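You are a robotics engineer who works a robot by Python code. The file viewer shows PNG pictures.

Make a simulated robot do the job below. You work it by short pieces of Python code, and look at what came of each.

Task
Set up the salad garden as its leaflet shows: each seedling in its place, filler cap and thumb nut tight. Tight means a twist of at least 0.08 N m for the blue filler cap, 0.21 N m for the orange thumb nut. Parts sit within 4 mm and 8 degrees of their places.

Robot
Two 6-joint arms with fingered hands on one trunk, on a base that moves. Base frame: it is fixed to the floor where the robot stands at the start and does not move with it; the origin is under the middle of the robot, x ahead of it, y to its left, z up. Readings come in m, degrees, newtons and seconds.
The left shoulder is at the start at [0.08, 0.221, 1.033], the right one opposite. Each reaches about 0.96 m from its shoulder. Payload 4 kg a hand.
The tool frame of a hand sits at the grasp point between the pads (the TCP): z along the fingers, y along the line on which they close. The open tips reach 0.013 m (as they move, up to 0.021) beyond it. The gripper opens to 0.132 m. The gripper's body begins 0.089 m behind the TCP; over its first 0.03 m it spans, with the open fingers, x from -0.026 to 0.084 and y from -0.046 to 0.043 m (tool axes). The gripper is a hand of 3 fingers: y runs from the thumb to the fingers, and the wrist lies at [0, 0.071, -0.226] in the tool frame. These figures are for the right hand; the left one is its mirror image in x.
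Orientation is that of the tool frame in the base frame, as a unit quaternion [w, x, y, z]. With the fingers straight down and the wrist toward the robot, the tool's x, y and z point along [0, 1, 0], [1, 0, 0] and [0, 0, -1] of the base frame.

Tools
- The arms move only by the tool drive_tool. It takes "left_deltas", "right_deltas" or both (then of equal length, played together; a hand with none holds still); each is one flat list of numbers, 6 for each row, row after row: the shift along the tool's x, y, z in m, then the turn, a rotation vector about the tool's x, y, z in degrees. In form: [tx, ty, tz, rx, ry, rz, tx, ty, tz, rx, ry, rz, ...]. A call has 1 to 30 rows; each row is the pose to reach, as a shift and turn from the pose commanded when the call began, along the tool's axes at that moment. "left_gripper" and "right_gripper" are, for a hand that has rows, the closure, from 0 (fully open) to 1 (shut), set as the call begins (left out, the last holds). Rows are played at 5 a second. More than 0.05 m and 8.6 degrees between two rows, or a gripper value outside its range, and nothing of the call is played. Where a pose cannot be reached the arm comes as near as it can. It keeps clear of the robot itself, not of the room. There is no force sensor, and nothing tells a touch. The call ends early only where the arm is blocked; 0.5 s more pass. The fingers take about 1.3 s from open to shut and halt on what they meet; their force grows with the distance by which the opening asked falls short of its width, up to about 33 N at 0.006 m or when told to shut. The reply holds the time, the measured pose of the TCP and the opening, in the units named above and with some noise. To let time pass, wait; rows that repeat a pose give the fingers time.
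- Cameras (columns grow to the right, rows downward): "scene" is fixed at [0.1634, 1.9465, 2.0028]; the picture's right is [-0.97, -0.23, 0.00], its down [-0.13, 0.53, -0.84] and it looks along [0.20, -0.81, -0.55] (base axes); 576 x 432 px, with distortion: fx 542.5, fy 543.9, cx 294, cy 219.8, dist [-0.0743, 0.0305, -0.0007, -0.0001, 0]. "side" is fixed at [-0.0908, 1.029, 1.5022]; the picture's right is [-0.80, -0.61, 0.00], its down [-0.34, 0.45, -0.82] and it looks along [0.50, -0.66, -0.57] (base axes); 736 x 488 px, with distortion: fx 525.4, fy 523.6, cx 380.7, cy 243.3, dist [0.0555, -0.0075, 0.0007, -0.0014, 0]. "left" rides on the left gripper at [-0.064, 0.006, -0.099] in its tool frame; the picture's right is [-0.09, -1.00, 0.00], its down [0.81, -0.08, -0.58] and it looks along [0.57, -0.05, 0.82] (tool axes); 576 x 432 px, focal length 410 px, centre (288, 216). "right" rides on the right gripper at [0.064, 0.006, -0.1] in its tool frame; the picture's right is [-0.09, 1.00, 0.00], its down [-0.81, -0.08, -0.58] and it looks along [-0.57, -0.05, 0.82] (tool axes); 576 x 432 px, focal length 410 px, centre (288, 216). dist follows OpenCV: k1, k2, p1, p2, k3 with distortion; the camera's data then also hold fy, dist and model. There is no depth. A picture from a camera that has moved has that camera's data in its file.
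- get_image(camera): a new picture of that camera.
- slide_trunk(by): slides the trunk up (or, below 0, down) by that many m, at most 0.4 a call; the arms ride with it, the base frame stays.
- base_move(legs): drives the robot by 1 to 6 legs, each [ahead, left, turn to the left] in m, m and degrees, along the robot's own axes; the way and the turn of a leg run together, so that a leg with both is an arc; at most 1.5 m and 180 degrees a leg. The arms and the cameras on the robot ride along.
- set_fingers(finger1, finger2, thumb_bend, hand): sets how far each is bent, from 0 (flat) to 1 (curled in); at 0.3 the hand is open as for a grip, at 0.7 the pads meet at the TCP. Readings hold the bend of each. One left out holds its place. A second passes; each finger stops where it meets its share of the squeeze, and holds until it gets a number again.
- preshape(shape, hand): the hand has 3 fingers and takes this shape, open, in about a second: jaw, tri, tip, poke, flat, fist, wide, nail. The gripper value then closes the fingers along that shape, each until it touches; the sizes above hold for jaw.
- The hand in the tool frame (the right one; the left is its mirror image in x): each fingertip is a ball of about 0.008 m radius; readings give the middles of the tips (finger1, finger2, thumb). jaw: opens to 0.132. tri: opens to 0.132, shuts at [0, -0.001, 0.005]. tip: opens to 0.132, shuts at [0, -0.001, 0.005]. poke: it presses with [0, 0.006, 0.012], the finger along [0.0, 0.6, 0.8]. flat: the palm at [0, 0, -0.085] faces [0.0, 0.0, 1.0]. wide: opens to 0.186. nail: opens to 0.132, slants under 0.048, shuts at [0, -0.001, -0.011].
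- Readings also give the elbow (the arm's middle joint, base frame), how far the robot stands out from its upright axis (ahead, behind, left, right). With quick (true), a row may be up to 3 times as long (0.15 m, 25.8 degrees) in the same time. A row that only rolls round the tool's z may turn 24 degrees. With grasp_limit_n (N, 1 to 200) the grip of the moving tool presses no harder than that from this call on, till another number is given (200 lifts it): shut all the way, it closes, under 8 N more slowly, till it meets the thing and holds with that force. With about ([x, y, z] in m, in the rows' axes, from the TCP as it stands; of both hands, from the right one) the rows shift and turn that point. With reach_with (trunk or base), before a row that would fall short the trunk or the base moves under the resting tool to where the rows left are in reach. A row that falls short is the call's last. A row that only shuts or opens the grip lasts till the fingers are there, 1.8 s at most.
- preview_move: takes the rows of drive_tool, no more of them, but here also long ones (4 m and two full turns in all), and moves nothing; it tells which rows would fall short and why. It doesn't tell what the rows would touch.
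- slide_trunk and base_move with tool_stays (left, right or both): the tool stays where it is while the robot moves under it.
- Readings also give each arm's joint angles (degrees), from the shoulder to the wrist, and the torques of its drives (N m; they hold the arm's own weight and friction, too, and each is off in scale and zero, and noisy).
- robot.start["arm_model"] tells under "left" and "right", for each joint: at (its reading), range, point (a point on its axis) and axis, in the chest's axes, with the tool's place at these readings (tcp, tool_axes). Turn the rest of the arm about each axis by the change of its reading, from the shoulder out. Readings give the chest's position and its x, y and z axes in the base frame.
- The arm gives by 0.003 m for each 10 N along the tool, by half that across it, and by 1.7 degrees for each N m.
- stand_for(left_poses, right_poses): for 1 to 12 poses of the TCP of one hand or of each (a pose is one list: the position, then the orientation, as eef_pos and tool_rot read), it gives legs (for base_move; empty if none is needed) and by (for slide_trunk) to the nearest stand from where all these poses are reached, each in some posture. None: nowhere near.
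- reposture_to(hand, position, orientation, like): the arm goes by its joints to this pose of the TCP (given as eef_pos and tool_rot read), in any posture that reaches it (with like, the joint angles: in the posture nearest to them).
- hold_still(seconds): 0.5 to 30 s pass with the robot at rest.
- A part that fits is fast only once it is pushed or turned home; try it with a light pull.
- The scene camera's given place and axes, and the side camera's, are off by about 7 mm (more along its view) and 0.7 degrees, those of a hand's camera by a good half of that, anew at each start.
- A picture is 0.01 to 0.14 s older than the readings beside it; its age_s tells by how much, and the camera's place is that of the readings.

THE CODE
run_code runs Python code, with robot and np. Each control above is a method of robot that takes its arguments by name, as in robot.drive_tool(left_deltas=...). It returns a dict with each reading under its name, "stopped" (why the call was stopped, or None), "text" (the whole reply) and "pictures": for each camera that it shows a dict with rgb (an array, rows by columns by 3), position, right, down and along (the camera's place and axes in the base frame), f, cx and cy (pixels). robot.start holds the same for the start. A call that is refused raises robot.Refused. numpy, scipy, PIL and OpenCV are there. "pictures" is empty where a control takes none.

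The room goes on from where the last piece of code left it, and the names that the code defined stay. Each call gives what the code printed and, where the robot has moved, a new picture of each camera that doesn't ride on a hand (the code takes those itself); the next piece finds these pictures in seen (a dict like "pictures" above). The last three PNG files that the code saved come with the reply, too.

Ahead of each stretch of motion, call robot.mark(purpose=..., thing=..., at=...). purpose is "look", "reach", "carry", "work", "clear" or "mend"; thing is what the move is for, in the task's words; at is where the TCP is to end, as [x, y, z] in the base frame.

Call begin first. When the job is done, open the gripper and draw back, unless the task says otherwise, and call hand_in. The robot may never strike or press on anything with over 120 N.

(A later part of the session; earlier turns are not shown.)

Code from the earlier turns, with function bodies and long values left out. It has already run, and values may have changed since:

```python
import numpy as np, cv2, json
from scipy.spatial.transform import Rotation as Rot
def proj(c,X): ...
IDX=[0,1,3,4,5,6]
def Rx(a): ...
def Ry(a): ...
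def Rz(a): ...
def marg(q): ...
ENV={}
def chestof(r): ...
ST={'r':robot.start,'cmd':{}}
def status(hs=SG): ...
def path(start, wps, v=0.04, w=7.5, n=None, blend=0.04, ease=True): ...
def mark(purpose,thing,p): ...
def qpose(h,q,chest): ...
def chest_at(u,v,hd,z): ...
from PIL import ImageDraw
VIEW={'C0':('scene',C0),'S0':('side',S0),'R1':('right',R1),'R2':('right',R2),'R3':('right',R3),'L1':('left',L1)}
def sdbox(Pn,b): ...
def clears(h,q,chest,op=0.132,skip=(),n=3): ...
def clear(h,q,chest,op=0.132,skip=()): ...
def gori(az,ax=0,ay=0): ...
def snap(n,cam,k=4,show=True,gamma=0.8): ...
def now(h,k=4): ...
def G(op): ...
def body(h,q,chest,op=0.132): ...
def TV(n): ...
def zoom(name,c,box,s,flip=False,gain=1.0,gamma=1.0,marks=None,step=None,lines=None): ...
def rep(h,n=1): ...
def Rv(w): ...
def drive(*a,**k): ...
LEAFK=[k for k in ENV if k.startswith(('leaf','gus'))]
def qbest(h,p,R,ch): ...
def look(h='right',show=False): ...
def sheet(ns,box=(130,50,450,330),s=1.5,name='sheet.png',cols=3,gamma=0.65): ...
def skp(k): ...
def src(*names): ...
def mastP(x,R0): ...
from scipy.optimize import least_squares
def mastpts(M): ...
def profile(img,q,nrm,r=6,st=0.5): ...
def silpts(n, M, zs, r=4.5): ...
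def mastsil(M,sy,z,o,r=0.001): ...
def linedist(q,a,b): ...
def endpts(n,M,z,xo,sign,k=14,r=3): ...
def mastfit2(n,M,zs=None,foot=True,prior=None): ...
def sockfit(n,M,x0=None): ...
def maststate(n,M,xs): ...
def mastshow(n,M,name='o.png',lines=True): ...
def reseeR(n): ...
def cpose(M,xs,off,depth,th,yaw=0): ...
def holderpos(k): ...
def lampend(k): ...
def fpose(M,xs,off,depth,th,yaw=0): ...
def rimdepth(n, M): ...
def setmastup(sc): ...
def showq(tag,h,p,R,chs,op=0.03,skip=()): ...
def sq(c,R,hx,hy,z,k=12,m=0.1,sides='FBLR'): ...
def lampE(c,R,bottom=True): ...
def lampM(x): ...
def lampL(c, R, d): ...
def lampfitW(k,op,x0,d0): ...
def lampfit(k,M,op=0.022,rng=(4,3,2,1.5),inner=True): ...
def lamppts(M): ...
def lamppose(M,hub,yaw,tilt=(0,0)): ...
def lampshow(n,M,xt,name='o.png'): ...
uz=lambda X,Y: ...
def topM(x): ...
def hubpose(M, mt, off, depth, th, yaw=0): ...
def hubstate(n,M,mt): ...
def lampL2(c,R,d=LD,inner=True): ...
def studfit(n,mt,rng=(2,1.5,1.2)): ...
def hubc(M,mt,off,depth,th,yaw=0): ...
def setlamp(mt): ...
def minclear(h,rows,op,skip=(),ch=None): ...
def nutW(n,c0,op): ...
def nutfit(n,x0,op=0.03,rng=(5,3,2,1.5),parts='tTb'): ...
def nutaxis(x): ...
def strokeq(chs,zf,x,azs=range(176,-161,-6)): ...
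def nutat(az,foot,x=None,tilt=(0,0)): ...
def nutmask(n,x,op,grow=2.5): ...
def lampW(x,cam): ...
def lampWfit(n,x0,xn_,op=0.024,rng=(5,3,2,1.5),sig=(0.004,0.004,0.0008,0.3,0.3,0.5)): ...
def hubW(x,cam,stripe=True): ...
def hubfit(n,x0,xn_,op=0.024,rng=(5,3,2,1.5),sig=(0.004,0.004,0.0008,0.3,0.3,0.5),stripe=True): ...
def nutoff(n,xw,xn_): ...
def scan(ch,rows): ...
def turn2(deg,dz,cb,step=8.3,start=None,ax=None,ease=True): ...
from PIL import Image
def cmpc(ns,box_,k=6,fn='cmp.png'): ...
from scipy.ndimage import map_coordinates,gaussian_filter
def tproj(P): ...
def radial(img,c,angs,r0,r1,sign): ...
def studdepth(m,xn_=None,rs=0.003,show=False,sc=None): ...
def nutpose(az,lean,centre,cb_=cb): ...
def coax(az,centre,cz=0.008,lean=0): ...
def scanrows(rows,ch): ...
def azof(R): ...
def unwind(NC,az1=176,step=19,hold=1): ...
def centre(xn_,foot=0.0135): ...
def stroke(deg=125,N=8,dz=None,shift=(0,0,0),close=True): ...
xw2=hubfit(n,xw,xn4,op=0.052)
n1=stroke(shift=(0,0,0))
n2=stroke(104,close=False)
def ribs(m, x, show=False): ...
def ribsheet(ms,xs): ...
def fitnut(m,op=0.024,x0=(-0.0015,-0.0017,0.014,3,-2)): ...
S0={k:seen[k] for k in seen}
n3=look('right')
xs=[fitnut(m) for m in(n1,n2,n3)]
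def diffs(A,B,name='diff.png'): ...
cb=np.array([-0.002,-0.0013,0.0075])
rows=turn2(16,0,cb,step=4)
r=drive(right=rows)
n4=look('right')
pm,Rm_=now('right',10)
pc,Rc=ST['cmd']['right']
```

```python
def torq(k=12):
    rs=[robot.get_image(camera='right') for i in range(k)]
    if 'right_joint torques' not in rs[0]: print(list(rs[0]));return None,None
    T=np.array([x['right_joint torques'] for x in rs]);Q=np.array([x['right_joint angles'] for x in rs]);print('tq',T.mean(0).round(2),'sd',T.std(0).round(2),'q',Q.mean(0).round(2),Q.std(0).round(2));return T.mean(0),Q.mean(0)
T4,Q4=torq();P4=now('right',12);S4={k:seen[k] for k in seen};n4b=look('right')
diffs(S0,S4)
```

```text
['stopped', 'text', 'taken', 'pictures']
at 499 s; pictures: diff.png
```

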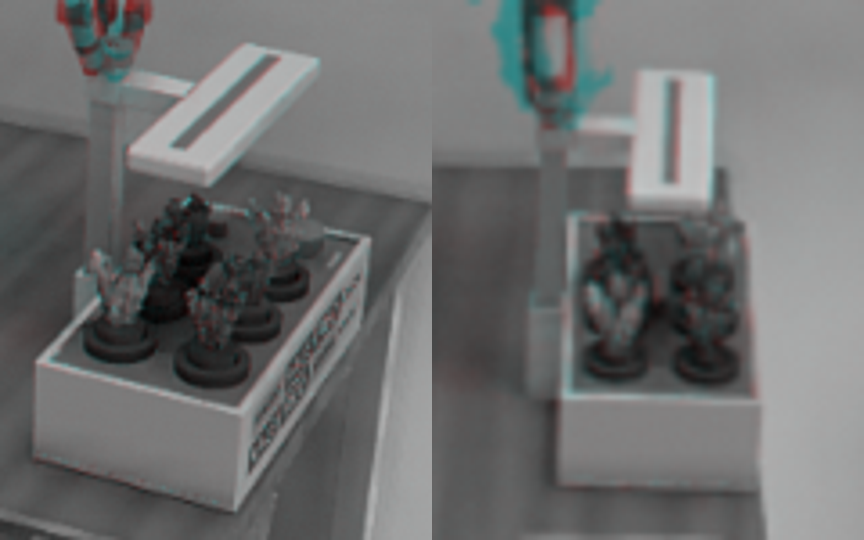

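```python
T4=np.array(ST['r']['right_joint torques']);Q4=np.array(ST['r']['right_joint angles'])
mark('clear','thumb nut',ST['cmd']['right'][0])
r=drive(right=rep('right',1),rg=G(0.05));status(['right']);print(r['right_joint torques'],r['right_fingertips'])
T5=np.array(r['right_joint torques']);Q5=np.array(r['right_joint angles']);P5=now('right',12)
n5=look('right',True);x5=fitnut(n5,op=0.05,x0=(-0.002,-0.0012,0.0135,2.5,-2.5));studdepth(n5,x5,sc=-0.001);xw5=hubfit(n5,np.array([0.601,-0.1132,0.979,-0.8,0.,-1.9]),x5,op=0.05);nutoff(n5,xw5,x5)
print('hand moved',((P5[0]-P4[0])*1000).round(1),'turned',np.degrees(Rot.from_matrix(P5[1]@P4[1].T).as_rotvec()).round(2),'dq',(Q5-Q4).round(1),'dT',(T4-T5).round(2))
ribsheet([n2,n3,n4,n5],xs[1:]+[x5])
```

```text
right p [ 0.6024 -0.1143  1.018 ] err mm [-0.7  1.4  1. ] rot [-0.2 -0.2  0.1] open 0.051 q [-3.7, 33.0, 0.0, 57.1, 36.6, -88.8, 93.6]
t 500.4 stopped None chest [-0.0509  0.0006  1.5803]
[-1.31, 19.99, 2.13, 8.22, 0.31, 0.26, -0.08] [[0.0126, 0.0333, 0.0049], [-0.0119, 0.0336, 0.0045], [0.0006, -0.034, 0.0034]]
fit n 120 / 144 med px 0.26 p85 0.89 x [-0.0009 -0.0018  0.0128  4.4912 -4.9121]
nut [-0.0009 -0.0018  0.0128  4.4912 -4.9121] foot [ 0.6019 -0.1133  1.005 ] tilt [-3.8 -1. ] tips r,h [(np.float64(37.3), np.float64(9.5)), (np.float64(36.1), np.float64(12.0)), (np.float64(32.9), np.float64(6.7))]
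R194 hole [-0.34  0.23  4.28] stud depth,side,r [-0.7   0.04  3.06] fixed r [-0.8   0.04] res 0.33
fit n 106 / 108 med px 0.22 p85 0.38 x [ 0.6013 -0.1136  0.9786 -0.6182 -0.0428 -1.749 ]
nut foot from the stud axis, above the hub, mm [0.6 0.  2.9] tilt [-3.8 -1. ]
hand moved [-3.  -1.2 -0.5] turned [-0.17  0.14 -0.73] dq [ 0.  -0.3  0.   0.3 -0.1  0.2  0.7] dT [-0.5  -3.72 -0.13 -1.95  0.11 -1.15  0.99]
at 500 s; pictures: scene, side, last.png, ribs.png
```

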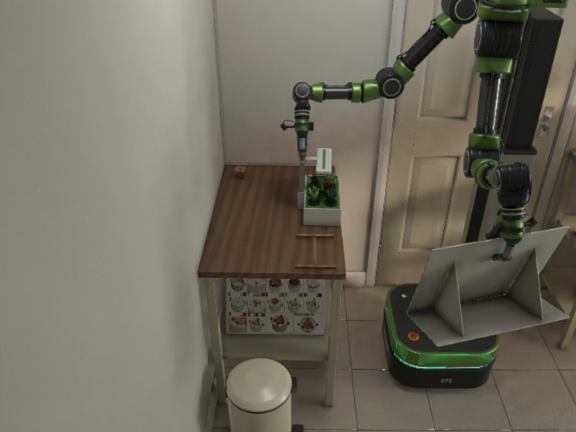

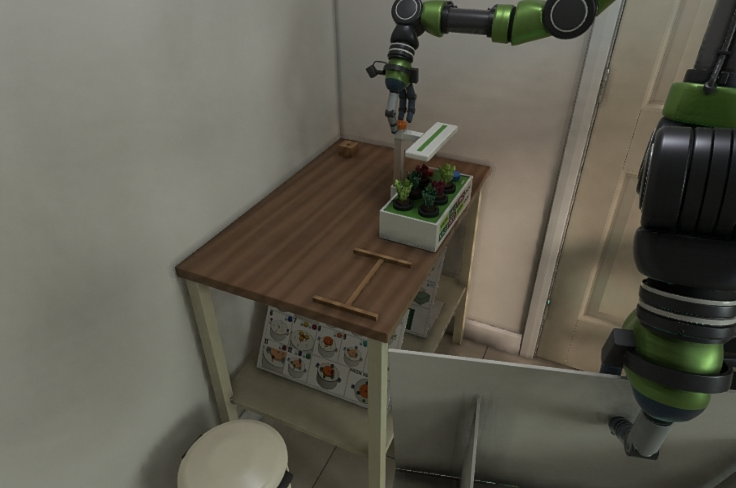

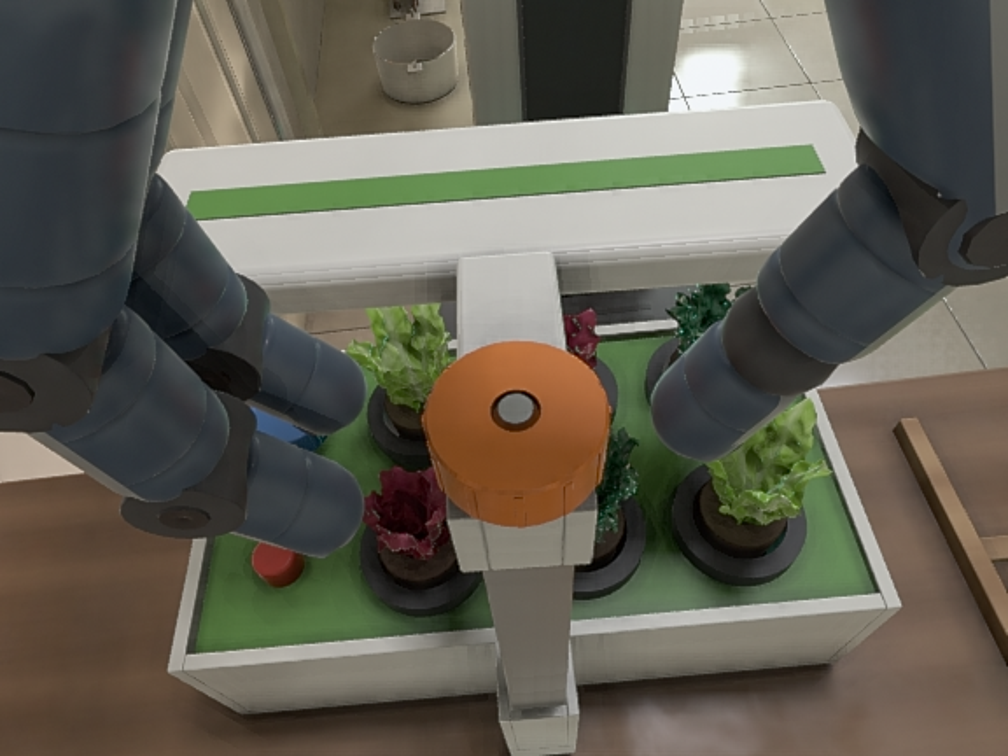

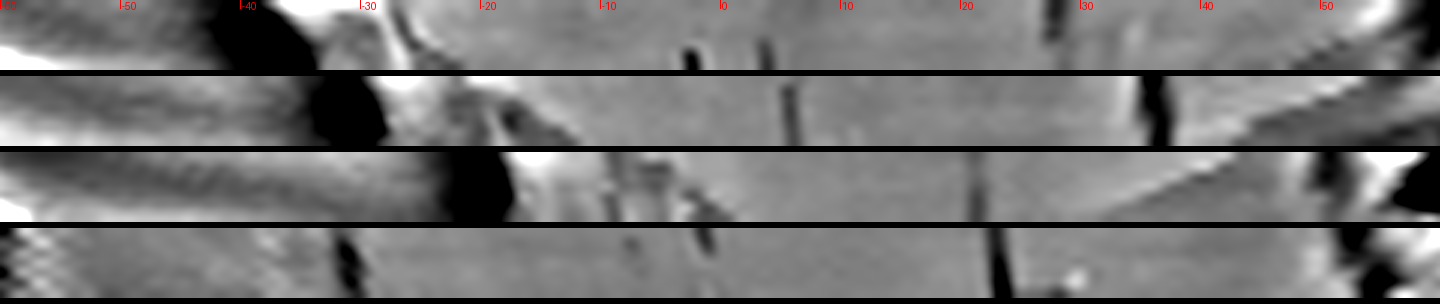

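```python
ch=chestof(ST['r'])
def jac(q):
    p0,R0=qpose('right',q,ch);pn=p0+R0@np.array([-0.0063,-0.002,0.005]);J=[]
    for j in IDX:
        dq=np.array(q,float);dq[j]+=0.01;p,R=qpose('right',dq,ch);w=Rot.from_matrix(R@R0.T).as_rotvec()/np.radians(0.01);v=(p+R@np.array([-0.0063,-0.002,0.005])-pn)/np.radians(0.01);J.append(np.r_[v,w])
    return np.array(J)
J=jac(Q4);print(J.round(3))
y=(T4-T5)[IDX];sg=np.array([0.6,1.0,0.5,0.17,0.17,0.13]);pri=np.array([20,20,20,0.1,0.1,5])
A=np.vstack([J/sg[:,None],np.diag(1/pri)]);b=np.r_[y/sg,np.zeros(6)];w=np.linalg.lstsq(A,b,rcond=None)[0];cov=np.linalg.inv(A.T@A)
print('wrench by hand',w.round(2),'sd',np.sqrt(np.diag(cov)).round(2),'res',(J@w-y).round(2))
diffs(S0,seen)
```

```text
[[ 0.106 -0.567  0.001 -0.002 -0.001 -1.   ]
 [ 0.563  0.047  0.572  0.082 -0.997  0.001]
 [ 0.271  0.023  0.335  0.082 -0.997  0.001]
 [-0.019  0.234  0.059  0.997  0.082 -0.001]
 [ 0.222  0.022 -0.006  0.065 -0.8   -0.597]
 [-0.093  0.002  0.005 -0.032  0.596 -0.802]]
wrench by hand [-6.47  0.24 -0.49 -0.01  0.   -0.47] sd [0.76 0.7  1.22 0.1  0.1  0.14] res [ 0.15 -0.19  0.04  0.03  0.   -0.01]
at 500 s; pictures: diff.png
```

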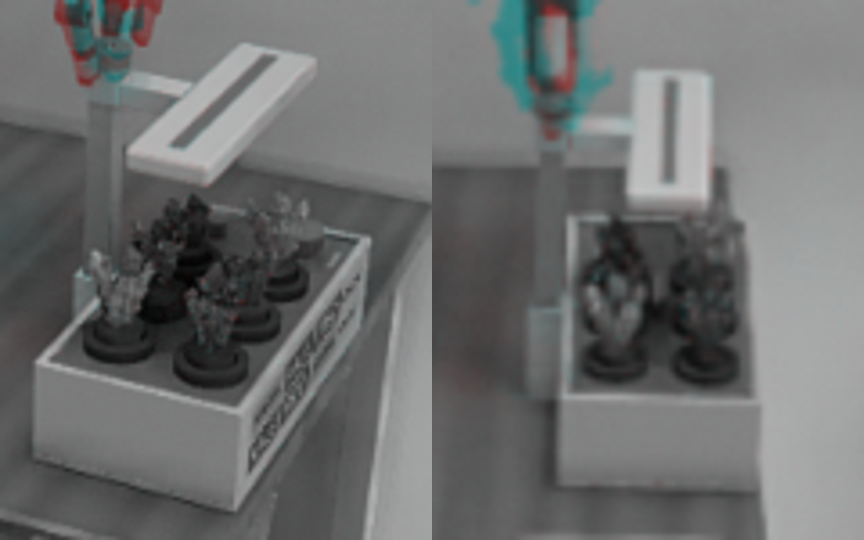

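```python
src('setleaf','leafpts','leafclear','snap','TV','edgefit','proj','showv')
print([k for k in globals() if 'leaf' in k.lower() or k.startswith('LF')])
print([ (k,VIEW[k][0]) for k in VIEW if k[0]=='L'])
nl=look('left',True)
```

```text
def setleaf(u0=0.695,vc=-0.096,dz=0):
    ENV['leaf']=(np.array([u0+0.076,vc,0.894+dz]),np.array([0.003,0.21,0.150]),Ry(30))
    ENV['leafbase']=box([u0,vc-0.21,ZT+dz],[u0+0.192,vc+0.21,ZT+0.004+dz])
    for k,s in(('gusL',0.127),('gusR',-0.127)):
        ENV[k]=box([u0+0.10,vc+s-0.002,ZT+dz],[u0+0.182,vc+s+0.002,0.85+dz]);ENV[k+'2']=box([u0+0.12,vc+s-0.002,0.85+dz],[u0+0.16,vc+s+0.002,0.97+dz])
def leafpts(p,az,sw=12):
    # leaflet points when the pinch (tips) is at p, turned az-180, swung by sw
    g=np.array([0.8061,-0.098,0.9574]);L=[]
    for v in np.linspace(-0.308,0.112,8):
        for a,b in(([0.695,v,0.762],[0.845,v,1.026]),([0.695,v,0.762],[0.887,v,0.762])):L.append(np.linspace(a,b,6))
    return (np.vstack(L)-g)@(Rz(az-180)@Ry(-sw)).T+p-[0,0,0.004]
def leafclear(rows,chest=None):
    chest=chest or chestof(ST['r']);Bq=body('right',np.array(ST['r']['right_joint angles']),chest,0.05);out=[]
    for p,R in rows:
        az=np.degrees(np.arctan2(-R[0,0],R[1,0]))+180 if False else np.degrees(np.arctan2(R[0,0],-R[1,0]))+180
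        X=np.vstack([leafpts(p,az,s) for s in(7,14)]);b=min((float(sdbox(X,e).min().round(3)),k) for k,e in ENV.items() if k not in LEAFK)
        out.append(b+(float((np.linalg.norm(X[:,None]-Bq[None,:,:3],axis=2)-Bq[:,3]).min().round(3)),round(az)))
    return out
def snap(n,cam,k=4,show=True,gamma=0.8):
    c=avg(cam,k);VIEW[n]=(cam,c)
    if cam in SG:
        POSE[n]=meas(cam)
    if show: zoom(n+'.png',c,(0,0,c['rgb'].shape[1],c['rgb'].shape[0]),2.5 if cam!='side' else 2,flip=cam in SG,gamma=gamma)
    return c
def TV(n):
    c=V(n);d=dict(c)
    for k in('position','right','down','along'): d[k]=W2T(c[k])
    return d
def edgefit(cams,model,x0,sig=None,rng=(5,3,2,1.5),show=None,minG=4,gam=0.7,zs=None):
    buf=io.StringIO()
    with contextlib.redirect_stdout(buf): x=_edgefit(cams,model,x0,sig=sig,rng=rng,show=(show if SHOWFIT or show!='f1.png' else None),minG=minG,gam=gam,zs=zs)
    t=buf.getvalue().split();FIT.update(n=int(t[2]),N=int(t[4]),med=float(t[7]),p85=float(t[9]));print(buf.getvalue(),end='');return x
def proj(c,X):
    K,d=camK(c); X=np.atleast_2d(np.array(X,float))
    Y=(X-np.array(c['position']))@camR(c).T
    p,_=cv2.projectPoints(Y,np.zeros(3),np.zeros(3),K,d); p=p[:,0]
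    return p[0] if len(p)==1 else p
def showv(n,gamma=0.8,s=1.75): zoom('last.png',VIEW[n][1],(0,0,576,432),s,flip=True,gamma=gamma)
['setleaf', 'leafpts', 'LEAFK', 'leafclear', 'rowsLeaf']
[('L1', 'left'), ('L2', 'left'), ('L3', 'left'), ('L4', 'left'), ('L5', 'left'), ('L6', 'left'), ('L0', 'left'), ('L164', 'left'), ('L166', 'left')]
at 500 s; pictures: last.png
```

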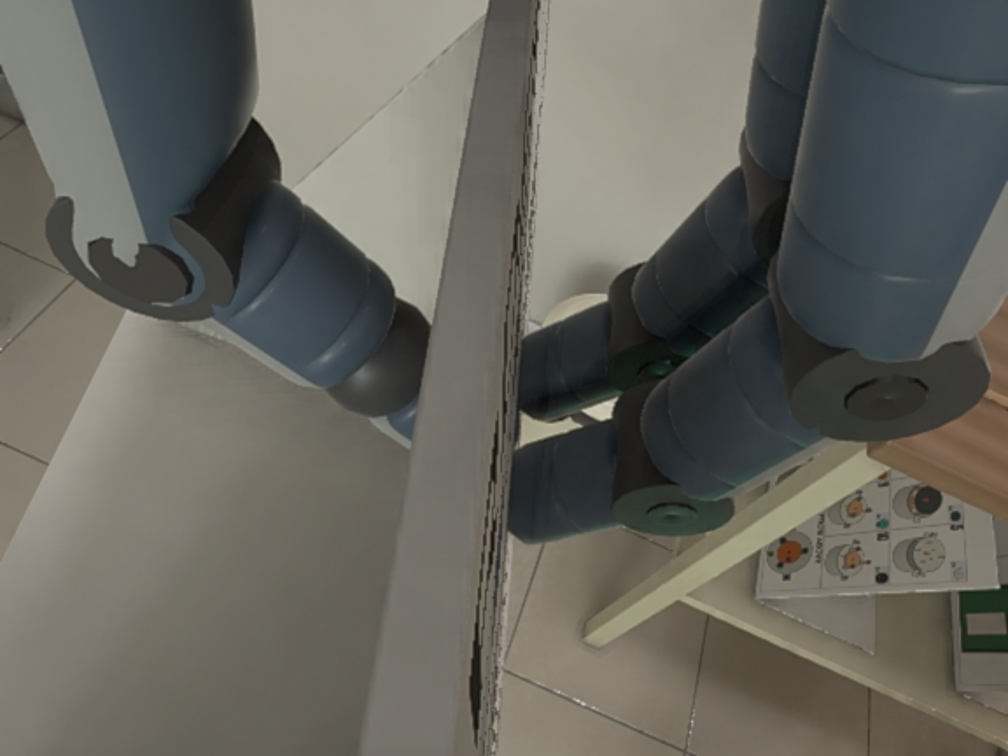

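```python
sheet(['L4','L5','L6','L164','L166',nl],box=(0,0,576,432),s=0.85,cols=3,gamma=0.8)
snap('S70','side',show=False);snap('C70','scene',show=False)
zoom('c70.png',VIEW['C70'][1],(390,180,576,370),6,gamma=0.7).save('c70.png')
zoom('s70.png',VIEW['S70'][1],(370,280,736,488),3.4,gamma=0.6).save('s70.png')
pl,Rl=now('left',8);print(pl,Rl,azof(Rl),ST['r']['left_fingertips'])
```

```text
[0.0604 0.6537 1.1007] [[ 0.9661  0.2492  0.0679]
 [ 0.2582 -0.9293 -0.2639]
 [-0.0026  0.2725 -0.9622]] -74.99231403898278 [[-0.0117, 0.0067, 0.0041], [0.0113, 0.0056, 0.0052], [0.0001, -0.007, 0.004]]
at 500 s; pictures: sheet.png, c70.png, s70.png
```

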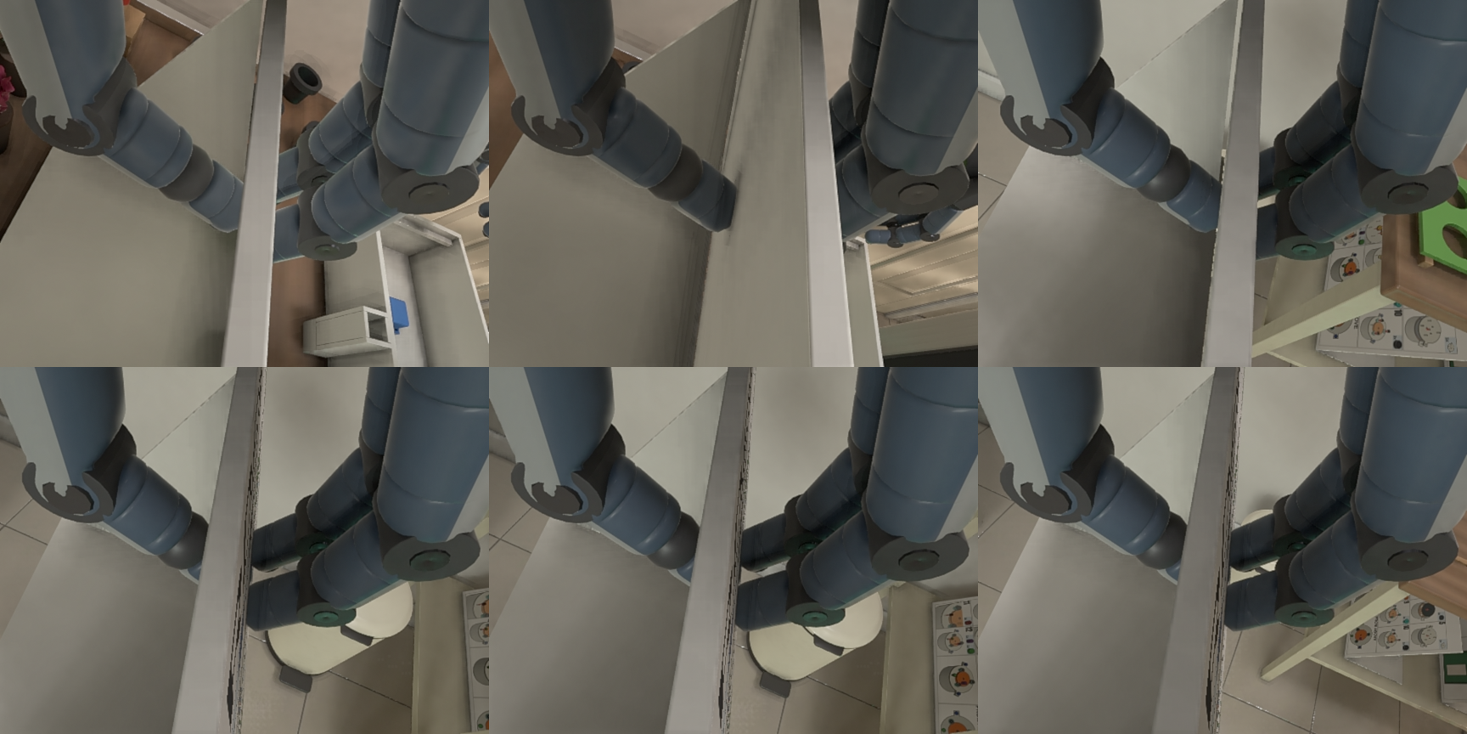

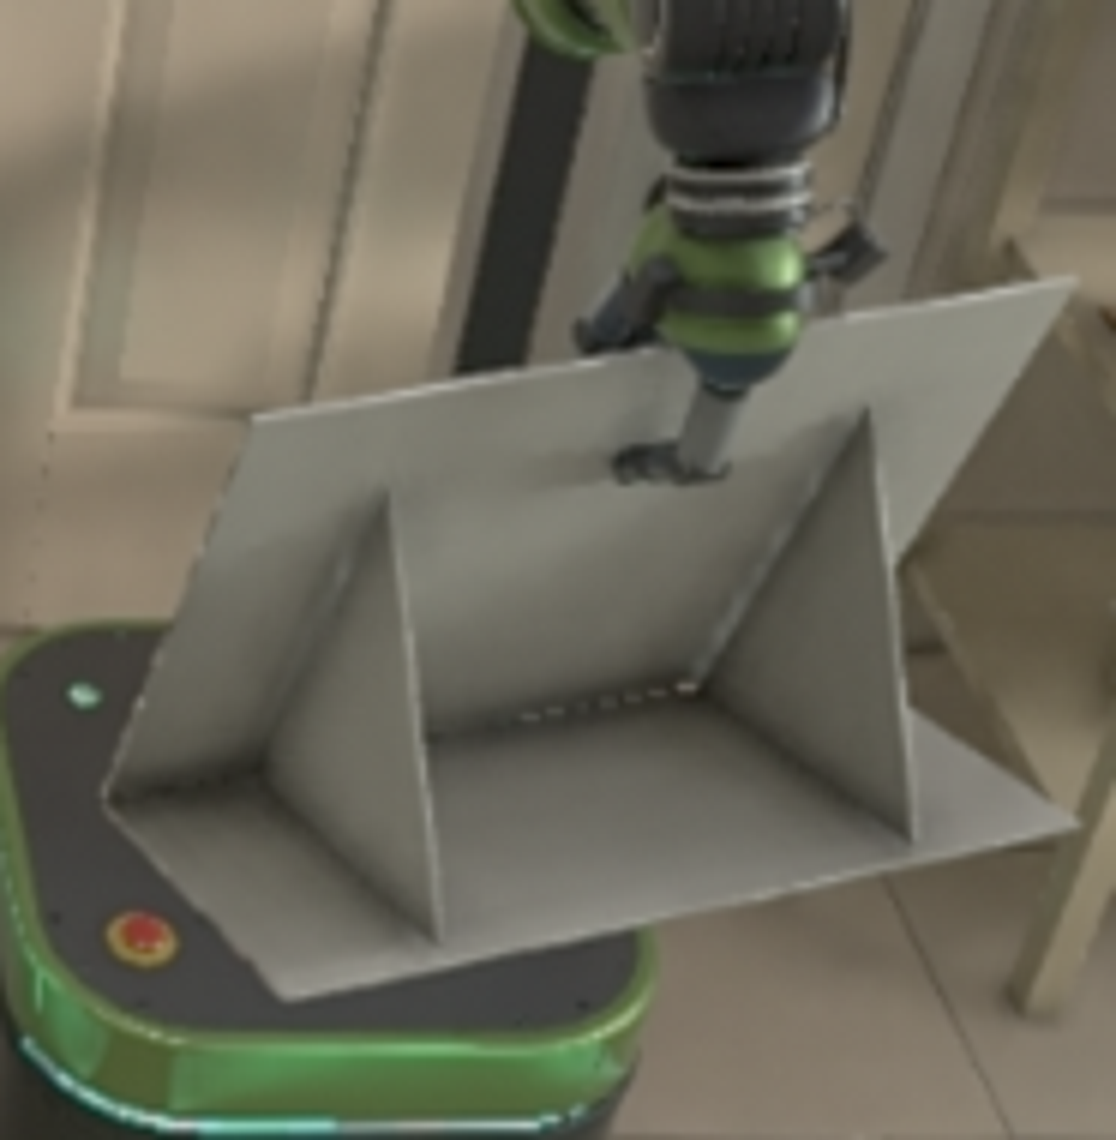

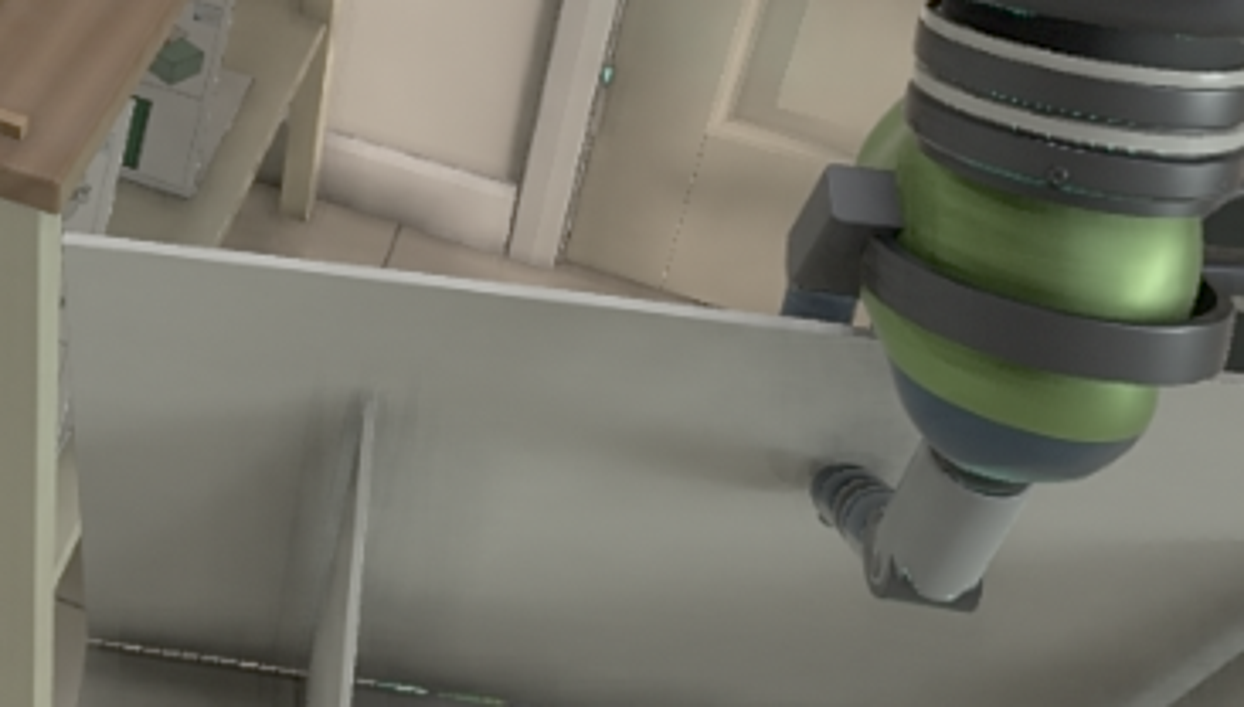

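```python
g0=np.array([0.8061,-0.098,0.9574])
def zc(X,Y): return np.array([390+(X+.5)/6-.5,180+(Y+.5)/6-.5])
def zs(X,Y): return np.array([370+(X+.5)/3.4-.5,280+(Y+.5)/3.4-.5])
tC,tS=TV('C70'),TV('S70')
obs=[(tC,'tr',zc(253,418)),(tC,'tl',zc(1076,277)),(tC,'fr',zc(103,797)),(tC,'br',zc(287,1001)),(tC,'bl',zc(1080,822)),(tS,'tr',zs(62,241)),(tS,'fr',zs(88,647))]
def LP(d): return dict(tr=[0.845+d[0],-0.308,1.026+d[1]],tl=[0.845+d[0],0.112,1.026+d[1]],fr=[0.697,-0.308,0.763],br=[0.887+d[2],-0.308,0.762],bl=[0.887+d[2],0.112,0.762])
tips=pl+Rl@np.array([0,0,0.0045])
def lpose(x): return x[:3],Rz(x[3])@Ry(-x[4])@Rx(x[5])
def res(x):
    p,R=lpose(x);L=LP(x[6:]);o=[(proj(c,p+R@(np.array(L[k])-g0))-uv)/0.6 for c,k,uv in obs]
    o.append([(R@Ry(30)@[1,0,0])@(tips-p)/0.002]);o.append(x[6:]/0.003);return np.concatenate(o)
s=least_squares(res,np.r_[tips,104,15,0,0,0,0]);print(s.x.round(4),np.abs(s.fun).round(1));p,R=lpose(s.x)
print('tips in leaflet home frame',g0+R.T@(tips-p));print('hand az',azof(Rl)%360-180)
xl=s.x.copy();RLH=Rl.T@R;PLH=Rl.T@(p-pl);print(PLH,np.degrees(Rot.from_matrix(gori(180,-29.9)@RLH).as_rotvec()))
print(ENV.keys(),LEAFK)
```

```text
[  0.0629   0.655    1.0979 105.8877  14.8918   0.6942   0.0007  -0.0009   0.0003] [0.5 0.5 0.4 0.8 0.2 1.4 0.5 0.1 0.6 0.2 0.5 0.1 0.4 0.6 0.6 0.2 0.3 0.1]
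tips in leaflet home frame [ 0.804  -0.0953  0.9564]
hand az 105.00768596101722
[ 0.0027 -0.0013  0.0025] [ 0.7789 -0.7959  0.936 ]
dict_keys(['table', 'back', 'rwall', 'tankF', 'tankB', 'tankL', 'tankR', 'sock', 'holder', 'door', 'bin', 'deck', 'handle', 'neck', 'gauge', 'pBR', 'pFR', 'pBM', 'pBL', 'pFM', 'pFL', 'sBL', 'sBL_l0', 'sBL_lv', 'sFR', 'sFR_l0', 'sFR_lv', 'sFL', 'sFL_l0', 'sFL_lv', 'sFM', 'sFM_l0', 'sFM_lv', 'sBR', 'sBR_l0', 'sBR_lv', 'sBM', 'sBM_l0', 'sBM_lv', 'mast', 'spig', 'stud', 'lhead', 'larm', 'lhub']) ['leaf', 'leafbase', 'gusL', 'gusL2', 'gusR', 'gusR2']
at 500 s; pictures: none, as the robot has not moved
```

```python
src('clear','clears','body','leg_to','basepose','qpose','resample')
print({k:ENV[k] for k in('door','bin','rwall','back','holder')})
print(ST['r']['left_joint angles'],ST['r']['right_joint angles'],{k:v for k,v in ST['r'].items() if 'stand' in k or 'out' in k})
ENV['nut']=('cyl',np.array([0.6015,-0.1135,1.0095]),0.0165,0.0065)
for k in LEAFK: ENV.pop(k,None)
PL=np.array([0.8083,-0.098,0.9613]);RL=gori(180,-29.9)
for chs in[(0.18,0,0,1.42),(0.18,-0.06,0,1.42),(0.18,-0.06,0,1.38),(0.18,-0.1,0,1.42),(0.18,-0.1,0,1.45),(0.17,-0.1,0,1.38)]:
    showq('home','left',PL,RL,chs,op=0.0)
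    showq('  out','left',np.array([0.83,-0.098,1.06]),gori(180,-15),chs,op=0.08)
```

```text
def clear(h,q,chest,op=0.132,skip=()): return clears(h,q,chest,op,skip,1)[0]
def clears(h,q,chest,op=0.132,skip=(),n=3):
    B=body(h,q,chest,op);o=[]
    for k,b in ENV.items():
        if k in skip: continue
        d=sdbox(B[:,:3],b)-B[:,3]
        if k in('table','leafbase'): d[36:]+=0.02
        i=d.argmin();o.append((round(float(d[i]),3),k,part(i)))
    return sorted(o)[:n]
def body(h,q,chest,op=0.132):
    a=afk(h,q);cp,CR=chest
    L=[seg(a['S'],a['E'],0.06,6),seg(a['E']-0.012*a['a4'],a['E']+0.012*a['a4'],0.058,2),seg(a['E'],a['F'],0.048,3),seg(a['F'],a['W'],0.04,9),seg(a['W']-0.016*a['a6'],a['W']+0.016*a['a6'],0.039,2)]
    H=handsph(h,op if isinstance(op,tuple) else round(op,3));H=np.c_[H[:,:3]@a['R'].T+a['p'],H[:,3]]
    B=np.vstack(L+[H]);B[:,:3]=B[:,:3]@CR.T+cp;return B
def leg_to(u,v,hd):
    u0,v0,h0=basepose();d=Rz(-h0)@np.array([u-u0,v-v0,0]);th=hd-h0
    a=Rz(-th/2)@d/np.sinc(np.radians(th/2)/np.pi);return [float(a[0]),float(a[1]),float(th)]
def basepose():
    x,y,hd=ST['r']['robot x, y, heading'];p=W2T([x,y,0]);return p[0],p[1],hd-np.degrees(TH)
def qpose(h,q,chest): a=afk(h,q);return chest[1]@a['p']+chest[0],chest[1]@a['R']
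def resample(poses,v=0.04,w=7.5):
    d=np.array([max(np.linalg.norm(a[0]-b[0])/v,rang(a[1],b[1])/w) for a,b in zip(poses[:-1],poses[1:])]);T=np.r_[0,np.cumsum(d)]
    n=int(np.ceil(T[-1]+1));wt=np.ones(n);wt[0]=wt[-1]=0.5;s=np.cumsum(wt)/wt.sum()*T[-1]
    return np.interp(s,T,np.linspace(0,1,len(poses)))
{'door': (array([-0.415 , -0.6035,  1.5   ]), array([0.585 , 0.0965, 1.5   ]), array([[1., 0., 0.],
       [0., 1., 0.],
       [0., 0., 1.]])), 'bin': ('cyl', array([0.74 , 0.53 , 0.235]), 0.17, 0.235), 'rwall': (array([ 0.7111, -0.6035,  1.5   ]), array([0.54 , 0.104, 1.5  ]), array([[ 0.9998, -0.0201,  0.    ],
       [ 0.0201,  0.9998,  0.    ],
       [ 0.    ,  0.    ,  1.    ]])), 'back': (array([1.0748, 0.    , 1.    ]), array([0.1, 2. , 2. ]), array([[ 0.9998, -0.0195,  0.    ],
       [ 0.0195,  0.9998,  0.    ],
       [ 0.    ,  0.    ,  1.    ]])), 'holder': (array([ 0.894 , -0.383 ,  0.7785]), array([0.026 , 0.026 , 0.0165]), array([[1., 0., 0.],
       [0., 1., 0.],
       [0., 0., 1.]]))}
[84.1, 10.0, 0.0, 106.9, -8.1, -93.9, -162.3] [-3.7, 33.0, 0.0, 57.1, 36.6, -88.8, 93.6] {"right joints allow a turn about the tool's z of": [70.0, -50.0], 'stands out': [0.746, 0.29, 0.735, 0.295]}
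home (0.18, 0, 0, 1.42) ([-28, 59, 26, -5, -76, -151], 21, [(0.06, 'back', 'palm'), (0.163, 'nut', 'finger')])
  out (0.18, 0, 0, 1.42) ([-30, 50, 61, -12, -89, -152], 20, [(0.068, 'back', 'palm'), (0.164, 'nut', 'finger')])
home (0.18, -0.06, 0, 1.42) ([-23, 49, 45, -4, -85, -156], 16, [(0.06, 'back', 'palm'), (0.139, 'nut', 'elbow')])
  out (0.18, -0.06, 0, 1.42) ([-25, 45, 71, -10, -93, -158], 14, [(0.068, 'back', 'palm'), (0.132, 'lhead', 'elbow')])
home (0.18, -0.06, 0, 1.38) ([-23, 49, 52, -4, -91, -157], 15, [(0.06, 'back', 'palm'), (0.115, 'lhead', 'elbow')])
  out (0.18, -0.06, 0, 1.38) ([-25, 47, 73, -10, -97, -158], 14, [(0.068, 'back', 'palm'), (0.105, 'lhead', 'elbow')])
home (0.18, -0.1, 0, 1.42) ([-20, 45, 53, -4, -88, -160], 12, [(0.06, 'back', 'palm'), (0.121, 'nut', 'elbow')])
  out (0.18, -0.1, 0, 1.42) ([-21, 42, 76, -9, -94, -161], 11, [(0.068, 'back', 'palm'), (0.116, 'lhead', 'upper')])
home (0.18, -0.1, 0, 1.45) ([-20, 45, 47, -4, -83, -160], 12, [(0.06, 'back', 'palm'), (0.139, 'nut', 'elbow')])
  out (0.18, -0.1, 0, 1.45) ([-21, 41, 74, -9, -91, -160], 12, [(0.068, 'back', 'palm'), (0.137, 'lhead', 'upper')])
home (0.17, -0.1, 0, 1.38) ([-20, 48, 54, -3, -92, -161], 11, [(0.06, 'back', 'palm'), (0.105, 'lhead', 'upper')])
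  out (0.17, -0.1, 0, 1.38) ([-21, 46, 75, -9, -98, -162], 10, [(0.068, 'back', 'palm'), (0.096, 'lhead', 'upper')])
at 500 s; pictures: none, as the robot has not moved
```

```python
STN=(0.175,-0.06,0,1.42);ch0=chestof(ST['r']);ch1=chest_at(*STN)
carry=lambda p,R,a=ch0,b=ch1:(b[0]+b[1]@a[1].T@(p-a[0]),b[1]@a[1].T@R)
pc,Rc=ST['cmd']['right']
for pp,az,tl in[((0.36,-0.25,1.20),-89,0),((0.36,-0.25,1.20),-120,0),((0.36,-0.25,1.20),-150,0),((0.33,-0.24,1.17),-130,0),((0.38,-0.24,1.22),-130,0)]:
    q=qbest('right',np.array(pp),gori(az),ch0);print(pp,az,None if q is None else (q.round(0),round(marg(q)),clears('right',q,ch0,0.05,(),2),clears('right',q,ch1,0.05,(),3),carry(np.array(pp),gori(az))[0].round(3)))
LV=np.vstack([np.linspace(a,b,7) for v in np.linspace(-0.308,0.112,12) for a,b in(([0.695,v,0.762],[0.845,v,1.026]),([0.695,v,0.762],[0.887,v,0.762]))])
def leafat(p,R,extra=0):
    Rw=R@RLH;tp=p+R@PLH;ax=Rw[:,1];Q=Rot.from_rotvec(ax*np.radians(-extra)).as_matrix();return (LV-g0)@(Q@Rw).T+tp
def hand_for(pt_home,pt_world,Rw):
    R=Rw@RLH.T;g=np.array(pt_world)+Rw@(g0-np.array(pt_home));return g-R@PLH,R
def lclear(rows,qr,ch,skip=()):
    Bq=body('right',qr,ch,0.05);o=[]
    for p,R in rows:
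        X=np.vstack([leafat(p,R,e) for e in(-5,0,5)]);b=sorted((round(float(sdbox(X,e).min()),3),k) for k,e in ENV.items() if k not in LEAFK+list(skip))[:2]
        q=qbest('left',p,R,ch);o.append((p.round(3),round(azof(R)%360),b,round(float((np.linalg.norm(X[:,None]-Bq[None,:,:3],axis=2)-Bq[:,3]).min()),2),None if q is None else (q[IDX].round().astype(int).tolist(),round(marg(q)),clear('left',q,ch,0.0,LEAFK))))
    return o
FE=np.array([0.695,-0.098,0.7605]);HOME=np.array([0.697,-0.096,0.7605])
land=lambda s,dz=0,du=0,dv=0:hand_for(FE,HOME+[du,dv,dz],Ry(-s))
print(land(14.9),land(0))
st=carry(*ST['cmd']['left']);print(st[0],azof(st[1]))
Rs=lambda az:Rz(az-180)@land(14.9)[1]
wps=[((0.50,0.53,1.035),Rs(256)),((0.69,0.37,1.05),Rs(216)),((0.775,0.16,1.045),Rs(188)),((0.775,-0.04,1.035),Rs(180)),land(14.9,0.015)]
rowsH=path(st,wps,v=0.04,w=6.5,blend=0.06);qr=qbest('right',np.array((0.36,-0.25,1.20)),gori(-120),ch0)
for x in lclear(rowsH,qr,ch1):print(*x)
```

```text
(0.36, -0.25, 1.2) -89 (array([  18.,    6.,    0.,  129.,   57., -133.,  113.]), -18, [(0.135, 'rwall', 'wrist'), (0.189, 'door', 'elbow')], [(0.064, 'rwall', 'wrist'), (0.082, 'lhead', 'finger'), (0.136, 'nut', 'finger')], array([ 0.586, -0.316,  1.04 ]))
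(0.36, -0.25, 1.2) -120 (array([  18.,    1.,    0.,  135.,   45., -117.,  131.]), -2, [(0.144, 'rwall', 'wrist'), (0.193, 'door', 'fore')], [(0.073, 'rwall', 'wrist'), (0.095, 'lhead', 'finger'), (0.142, 'nut', 'finger')], array([ 0.586, -0.316,  1.04 ]))
(0.36, -0.25, 1.2) -150 (array([  15.,   -4.,    0.,  140.,   27., -103.,  151.]), 7, [(0.168, 'rwall', 'wrist'), (0.205, 'door', 'wrist')], [(0.098, 'rwall', 'wrist'), (0.107, 'lhead', 'finger'), (0.16, 'nut', 'finger')], array([ 0.586, -0.316,  1.04 ]))
(0.33, -0.24, 1.17) -130 (array([  17.,   -9.,    0.,  139.,   38., -107.,  133.]), 8, [(0.161, 'rwall', 'wrist'), (0.192, 'door', 'wrist')], [(0.067, 'lhead', 'finger'), (0.091, 'rwall', 'wrist'), (0.132, 'nut', 'finger')], array([ 0.556, -0.306,  1.01 ]))
(0.38, -0.24, 1.22) -130 (array([  15.,    4.,    0.,  136.,   39., -113.,  141.]), 2, [(0.16, 'rwall', 'wrist'), (0.201, 'door', 'elbow')], [(0.089, 'rwall', 'wrist'), (0.116, 'lhead', 'finger'), (0.147, 'nut', 'finger')], array([ 0.606, -0.306,  1.06 ]))
(array([ 0.7532, -0.0932,  0.9821]), array([[-0.0192, -0.962 , -0.2722],
       [-0.9998,  0.021 , -0.0035],
       [ 0.0091,  0.2721, -0.9622]])) (array([ 0.8083, -0.0932,  0.9602]), array([[-0.0162, -0.8597, -0.5105],
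       [-0.9998,  0.021 , -0.0035],
       [ 0.0137,  0.5103, -0.8599]]))
[0.3018 0.5918 0.9411] -76.02414592919264
[0.319 0.587 0.949] 281 [(0.197, 'table'), (0.257, 'bin')] 0.77 ([81, 10, 108, -8, -95, -162], 10, (0.278, 'table', 'elbow'))
[0.353 0.576 0.965] 276 [(0.175, 'table'), (0.269, 'bin')] 0.77 ([77, 10, 110, -8, -98, -163], 9, (0.275, 'table', 'elbow'))
[0.386 0.565 0.981] 272 [(0.157, 'table'), (0.286, 'bin')] 0.76 ([72, 11, 112, -8, -100, -163], 9, (0.272, 'table', 'elbow'))
[0.42  0.555 0.997] 267 [(0.137, 'table'), (0.302, 'bin')] 0.75 ([67, 13, 113, -8, -103, -164], 8, (0.27, 'table', 'elbow'))
[0.454 0.544 1.013] 262 [(0.113, 'table'), (0.279, 'back')] 0.74 ([63, 15, 114, -8, -105, -164], 8, (0.269, 'table', 'elbow'))
[0.487 0.53  1.026] 256 [(0.09, 'table'), (0.237, 'back')] 0.72 ([58, 16, 114, -7, -107, -165], 7, (0.268, 'table', 'elbow'))
[0.518 0.511 1.034] 251 [(0.07, 'table'), (0.198, 'back')] 0.69 ([53, 17, 114, -7, -108, -166], 6, (0.266, 'lhead', 'elbow'))
[0.549 0.489 1.039] 244 [(0.06, 'table'), (0.163, 'back')] 0.65 ([48, 18, 114, -7, -108, -167], 5, (0.256, 'lhead', 'elbow'))
[0.578 0.464 1.041] 238 [(0.056, 'table'), (0.131, 'back')] 0.61 ([43, 18, 114, -6, -108, -168], 4, (0.246, 'lhead', 'elbow'))
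[0.608 0.439 1.044] 232 [(0.059, 'table'), (0.102, 'back')] 0.58 ([38, 19, 112, -5, -108, -169], 3, (0.236, 'lhead', 'elbow'))
[0.638 0.414 1.046] 226 [(0.061, 'table'), (0.076, 'back')] 0.54 ([34, 21, 111, -5, -108, -170], 2, (0.227, 'lhead', 'elbow'))
[0.666 0.387 1.048] 220 [(0.056, 'back'), (0.063, 'table')] 0.51 ([29, 22, 109, -4, -107, -171], 1, (0.217, 'lhead', 'elbow'))
[0.689 0.358 1.049] 214 [(0.041, 'back'), (0.064, 'table')] 0.47 ([24, 23, 107, -4, -106, -172], 0, (0.205, 'back', 'palm'))
[0.708 0.325 1.049] 209 [(0.033, 'back'), (0.064, 'table')] 0.44 ([20, 24, 106, -3, -106, -173], -1, (0.185, 'back', 'palm'))
[0.723 0.289 1.048] 204 [(0.029, 'back'), (0.063, 'table')] 0.4 ([15, 24, 105, -3, -106, -173], -1, (0.169, 'back', 'palm'))
[0.737 0.253 1.047] 199 [(0.027, 'back'), (0.062, 'table')] 0.37 ([11, 25, 104, -3, -105, -173], -1, (0.154, 'back', 'palm'))
[0.752 0.217 1.046] 194 [(0.027, 'back'), (0.062, 'table')] 0.33 ([6, 26, 102, -3, -104, -173], -1, (0.139, 'back', 'palm'))
[0.764 0.18  1.045] 190 [(0.029, 'back'), (0.06, 'table')] 0.3 ([2, 27, 100, -3, -103, -173], -1, (0.127, 'back', 'palm'))
[0.771 0.143 1.044] 187 [(0.032, 'back'), (0.059, 'table')] 0.27 ([-2, 28, 98, -3, -102, -172], 0, (0.12, 'back', 'palm'))
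[0.775 0.105 1.042] 185 [(0.038, 'back'), (0.057, 'table')] 0.24 ([-6, 29, 97, -4, -101, -171], 1, (0.117, 'back', 'palm'))
[0.775 0.066 1.04 ] 183 [(0.044, 'back'), (0.055, 'table')] 0.21 ([-10, 29, 95, -5, -101, -168], 4, (0.113, 'lhead', 'elbow'))
[0.775 0.027 1.038] 181 [(0.05, 'back'), (0.054, 'table')] 0.19 ([-15, 30, 93, -6, -100, -166], 6, (0.104, 'lhead', 'elbow'))
[ 0.773 -0.01   1.034] 180 [(0.049, 'table'), (0.058, 'back')] 0.17 ([-18, 31, 91, -7, -99, -164], 8, (0.097, 'lhead', 'elbow'))
[ 0.768 -0.046  1.023] 179 [(0.039, 'table'), (0.062, 'back')] 0.15 ([-22, 32, 88, -8, -97, -161], 11, (0.091, 'lhead', 'elbow'))
[ 0.759 -0.078  1.008] 179 [(0.023, 'table'), (0.064, 'sock')] 0.14 ([-26, 32, 86, -9, -95, -158], 14, (0.085, 'lhead', 'elbow'))
[ 0.753 -0.093  0.997] 179 [(0.012, 'table'), (0.055, 'holder')] 0.14 ([-27, 31, 84, -10, -93, -156], 16, (0.083, 'lhead', 'elbow'))
at 500 s; pictures: none, as the robot has not moved
```

```python
Rs=lambda az:Rz(az-180)@land(14.9)[1]
wps=[((0.49,0.52,1.035),Rs(259)),((0.645,0.37,1.045),Rs(228)),((0.718,0.19,1.045),Rs(203)),((0.748,0.01,1.035),Rs(186)),land(14.9,0.015)]
rowsH=path(st,wps,v=0.04,w=6.5,blend=0.06)
q0=np.array(ST['r']['right_joint angles'])
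for qq in([12,0,0,105,36,-88,93],[14,5,0,115,36,-95,100],[14,-5,0,112,30,-95,110],[14,-10,0,115,30,-95,110],[16,10,0,120,30,-95,110]):
    qq=np.array(qq,float);p,R=qpose('right',qq,ch0);print(qq,p.round(3),R[:,2].round(2),'->',qpose('right',qq,ch1)[0].round(3),clears('right',qq,ch1,0.05,(),3))
for x in lclear(rowsH,np.array([14,5,0,115,36,-95,100.]),ch1):print(*x)
```

```text
[ 12.   0.   0. 105.  36. -88.  93.] [ 0.473 -0.251  1.036] [ 0.23 -0.12 -0.97] -> [ 0.699 -0.318  0.876] [(0.082, 'lhead', 'elbow'), (0.09, 'rwall', 'wrist'), (0.118, 'tankB', 'finger')]
[ 14.   5.   0. 115.  36. -95. 100.] [ 0.5   -0.273  1.134] [ 0.31 -0.15 -0.94] -> [ 0.725 -0.341  0.974] [(0.075, 'rwall', 'wrist'), (0.095, 'lhead', 'elbow'), (0.174, 'sFR_lv', 'elbow')]
[ 14.  -5.   0. 112.  30. -95. 110.] [ 0.391 -0.269  1.034] [-0.03 -0.15 -0.99] -> [ 0.617 -0.336  0.874] [(0.063, 'tankB', 'finger'), (0.063, 'tankR', 'finger'), (0.073, 'deck', 'finger')]
[ 14. -10.   0. 115.  30. -95. 110.] [ 0.353 -0.261  1.023] [-0.07 -0.14 -0.99] -> [ 0.579 -0.326  0.863] [(0.033, 'tankB', 'finger'), (0.033, 'tankR', 'finger'), (0.042, 'deck', 'finger')]
[ 16.  10.   0. 120.  30. -95. 110.] [ 0.519 -0.317  1.201] [ 0.33 -0.25 -0.91] -> [ 0.744 -0.386  1.041] [(0.06, 'rwall', 'wrist'), (0.103, 'lhead', 'elbow'), (0.169, 'sFR_lv', 'elbow')]
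[0.318 0.586 0.949] 282 [(0.196, 'table'), (0.258, 'bin')] 0.78 ([81, 10, 108, -8, -95, -162], 10, (0.278, 'table', 'elbow'))
[0.351 0.573 0.966] 277 [(0.173, 'table'), (0.27, 'bin')] 0.77 ([77, 10, 111, -8, -98, -162], 10, (0.275, 'table', 'elbow'))
[0.383 0.561 0.982] 273 [(0.154, 'table'), (0.286, 'bin')] 0.76 ([72, 11, 113, -8, -101, -163], 9, (0.272, 'table', 'elbow'))
[0.416 0.548 0.998] 268 [(0.136, 'table'), (0.303, 'bin')] 0.75 ([67, 12, 115, -8, -103, -163], 9, (0.269, 'table', 'elbow'))
[0.449 0.535 1.014] 263 [(0.112, 'table'), (0.289, 'back')] 0.74 ([63, 13, 116, -8, -106, -163], 9, (0.268, 'table', 'elbow'))
[0.48  0.519 1.026] 259 [(0.088, 'table'), (0.248, 'back')] 0.71 ([58, 14, 116, -8, -108, -163], 7, (0.266, 'lhead', 'elbow'))
[0.51  0.498 1.034] 254 [(0.068, 'table'), (0.211, 'back')] 0.67 ([53, 15, 117, -8, -109, -164], 6, (0.259, 'lhead', 'elbow'))
[0.538 0.474 1.038] 248 [(0.058, 'table'), (0.177, 'back')] 0.63 ([48, 15, 117, -8, -110, -164], 5, (0.248, 'lhead', 'elbow'))
[0.566 0.447 1.04 ] 243 [(0.055, 'table'), (0.146, 'back')] 0.59 ([43, 16, 118, -8, -110, -164], 5, (0.237, 'lhead', 'elbow'))
[0.593 0.42  1.042] 237 [(0.057, 'table'), (0.117, 'back')] 0.55 ([37, 16, 117, -8, -110, -164], 5, (0.226, 'lhead', 'elbow'))
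[0.62  0.392 1.043] 232 [(0.058, 'table'), (0.092, 'back')] 0.51 ([32, 17, 116, -8, -110, -165], 5, (0.216, 'lhead', 'elbow'))
[0.642 0.362 1.044] 226 [(0.06, 'table'), (0.073, 'back')] 0.47 ([27, 18, 115, -8, -110, -165], 5, (0.204, 'lhead', 'elbow'))
[0.661 0.329 1.045] 221 [(0.06, 'back'), (0.06, 'table')] 0.43 ([22, 18, 115, -8, -109, -165], 6, (0.192, 'lhead', 'elbow'))
[0.676 0.294 1.045] 216 [(0.052, 'back'), (0.06, 'table')] 0.39 ([17, 19, 114, -8, -109, -165], 6, (0.18, 'lhead', 'elbow'))
[0.69  0.258 1.045] 211 [(0.046, 'back'), (0.06, 'table')] 0.34 ([12, 19, 113, -8, -109, -165], 6, (0.167, 'lhead', 'elbow'))
[0.704 0.222 1.045] 206 [(0.043, 'back'), (0.06, 'table')] 0.3 ([8, 20, 112, -8, -108, -165], 7, (0.155, 'lhead', 'elbow'))
[0.715 0.185 1.044] 202 [(0.043, 'back'), (0.059, 'table')] 0.26 ([3, 21, 110, -8, -108, -165], 7, (0.143, 'lhead', 'elbow'))
[0.724 0.148 1.043] 198 [(0.045, 'back'), (0.058, 'table')] 0.22 ([-2, 22, 108, -8, -107, -164], 8, (0.132, 'lhead', 'elbow'))
[0.731 0.11  1.041] 194 [(0.05, 'back'), (0.056, 'table')] 0.18 ([-6, 23, 106, -8, -106, -163], 9, (0.12, 'lhead', 'elbow'))
[0.738 0.072 1.038] 191 [(0.054, 'table'), (0.055, 'back')] 0.14 ([-11, 24, 104, -8, -105, -162], 10, (0.11, 'lhead', 'elbow'))
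[0.743 0.035 1.034] 187 [(0.05, 'table'), (0.061, 'back')] 0.1 ([-15, 26, 100, -9, -103, -161], 11, (0.1, 'lhead', 'elbow'))
[ 0.747 -0.002  1.027] 184 [(0.042, 'table'), (0.062, 'sock')] 0.07 ([-19, 27, 97, -9, -101, -160], 12, (0.093, 'lhead', 'elbow'))
[ 0.75  -0.039  1.017] 182 [(0.032, 'table'), (0.059, 'sock')] 0.04 ([-22, 29, 92, -9, -98, -159], 13, (0.087, 'lhead', 'elbow'))
[ 0.752 -0.075  1.004] 180 [(0.019, 'table'), (0.058, 'sock')] 0.01 ([-26, 30, 87, -10, -95, -157], 15, (0.083, 'lhead', 'elbow'))
[ 0.753 -0.093  0.997] 179 [(0.012, 'table'), (0.055, 'holder')] -0.0 ([-27, 31, 84, -10, -93, -156], 16, (0.083, 'lhead', 'elbow'))
at 500 s; pictures: none, as the robot has not moved
```

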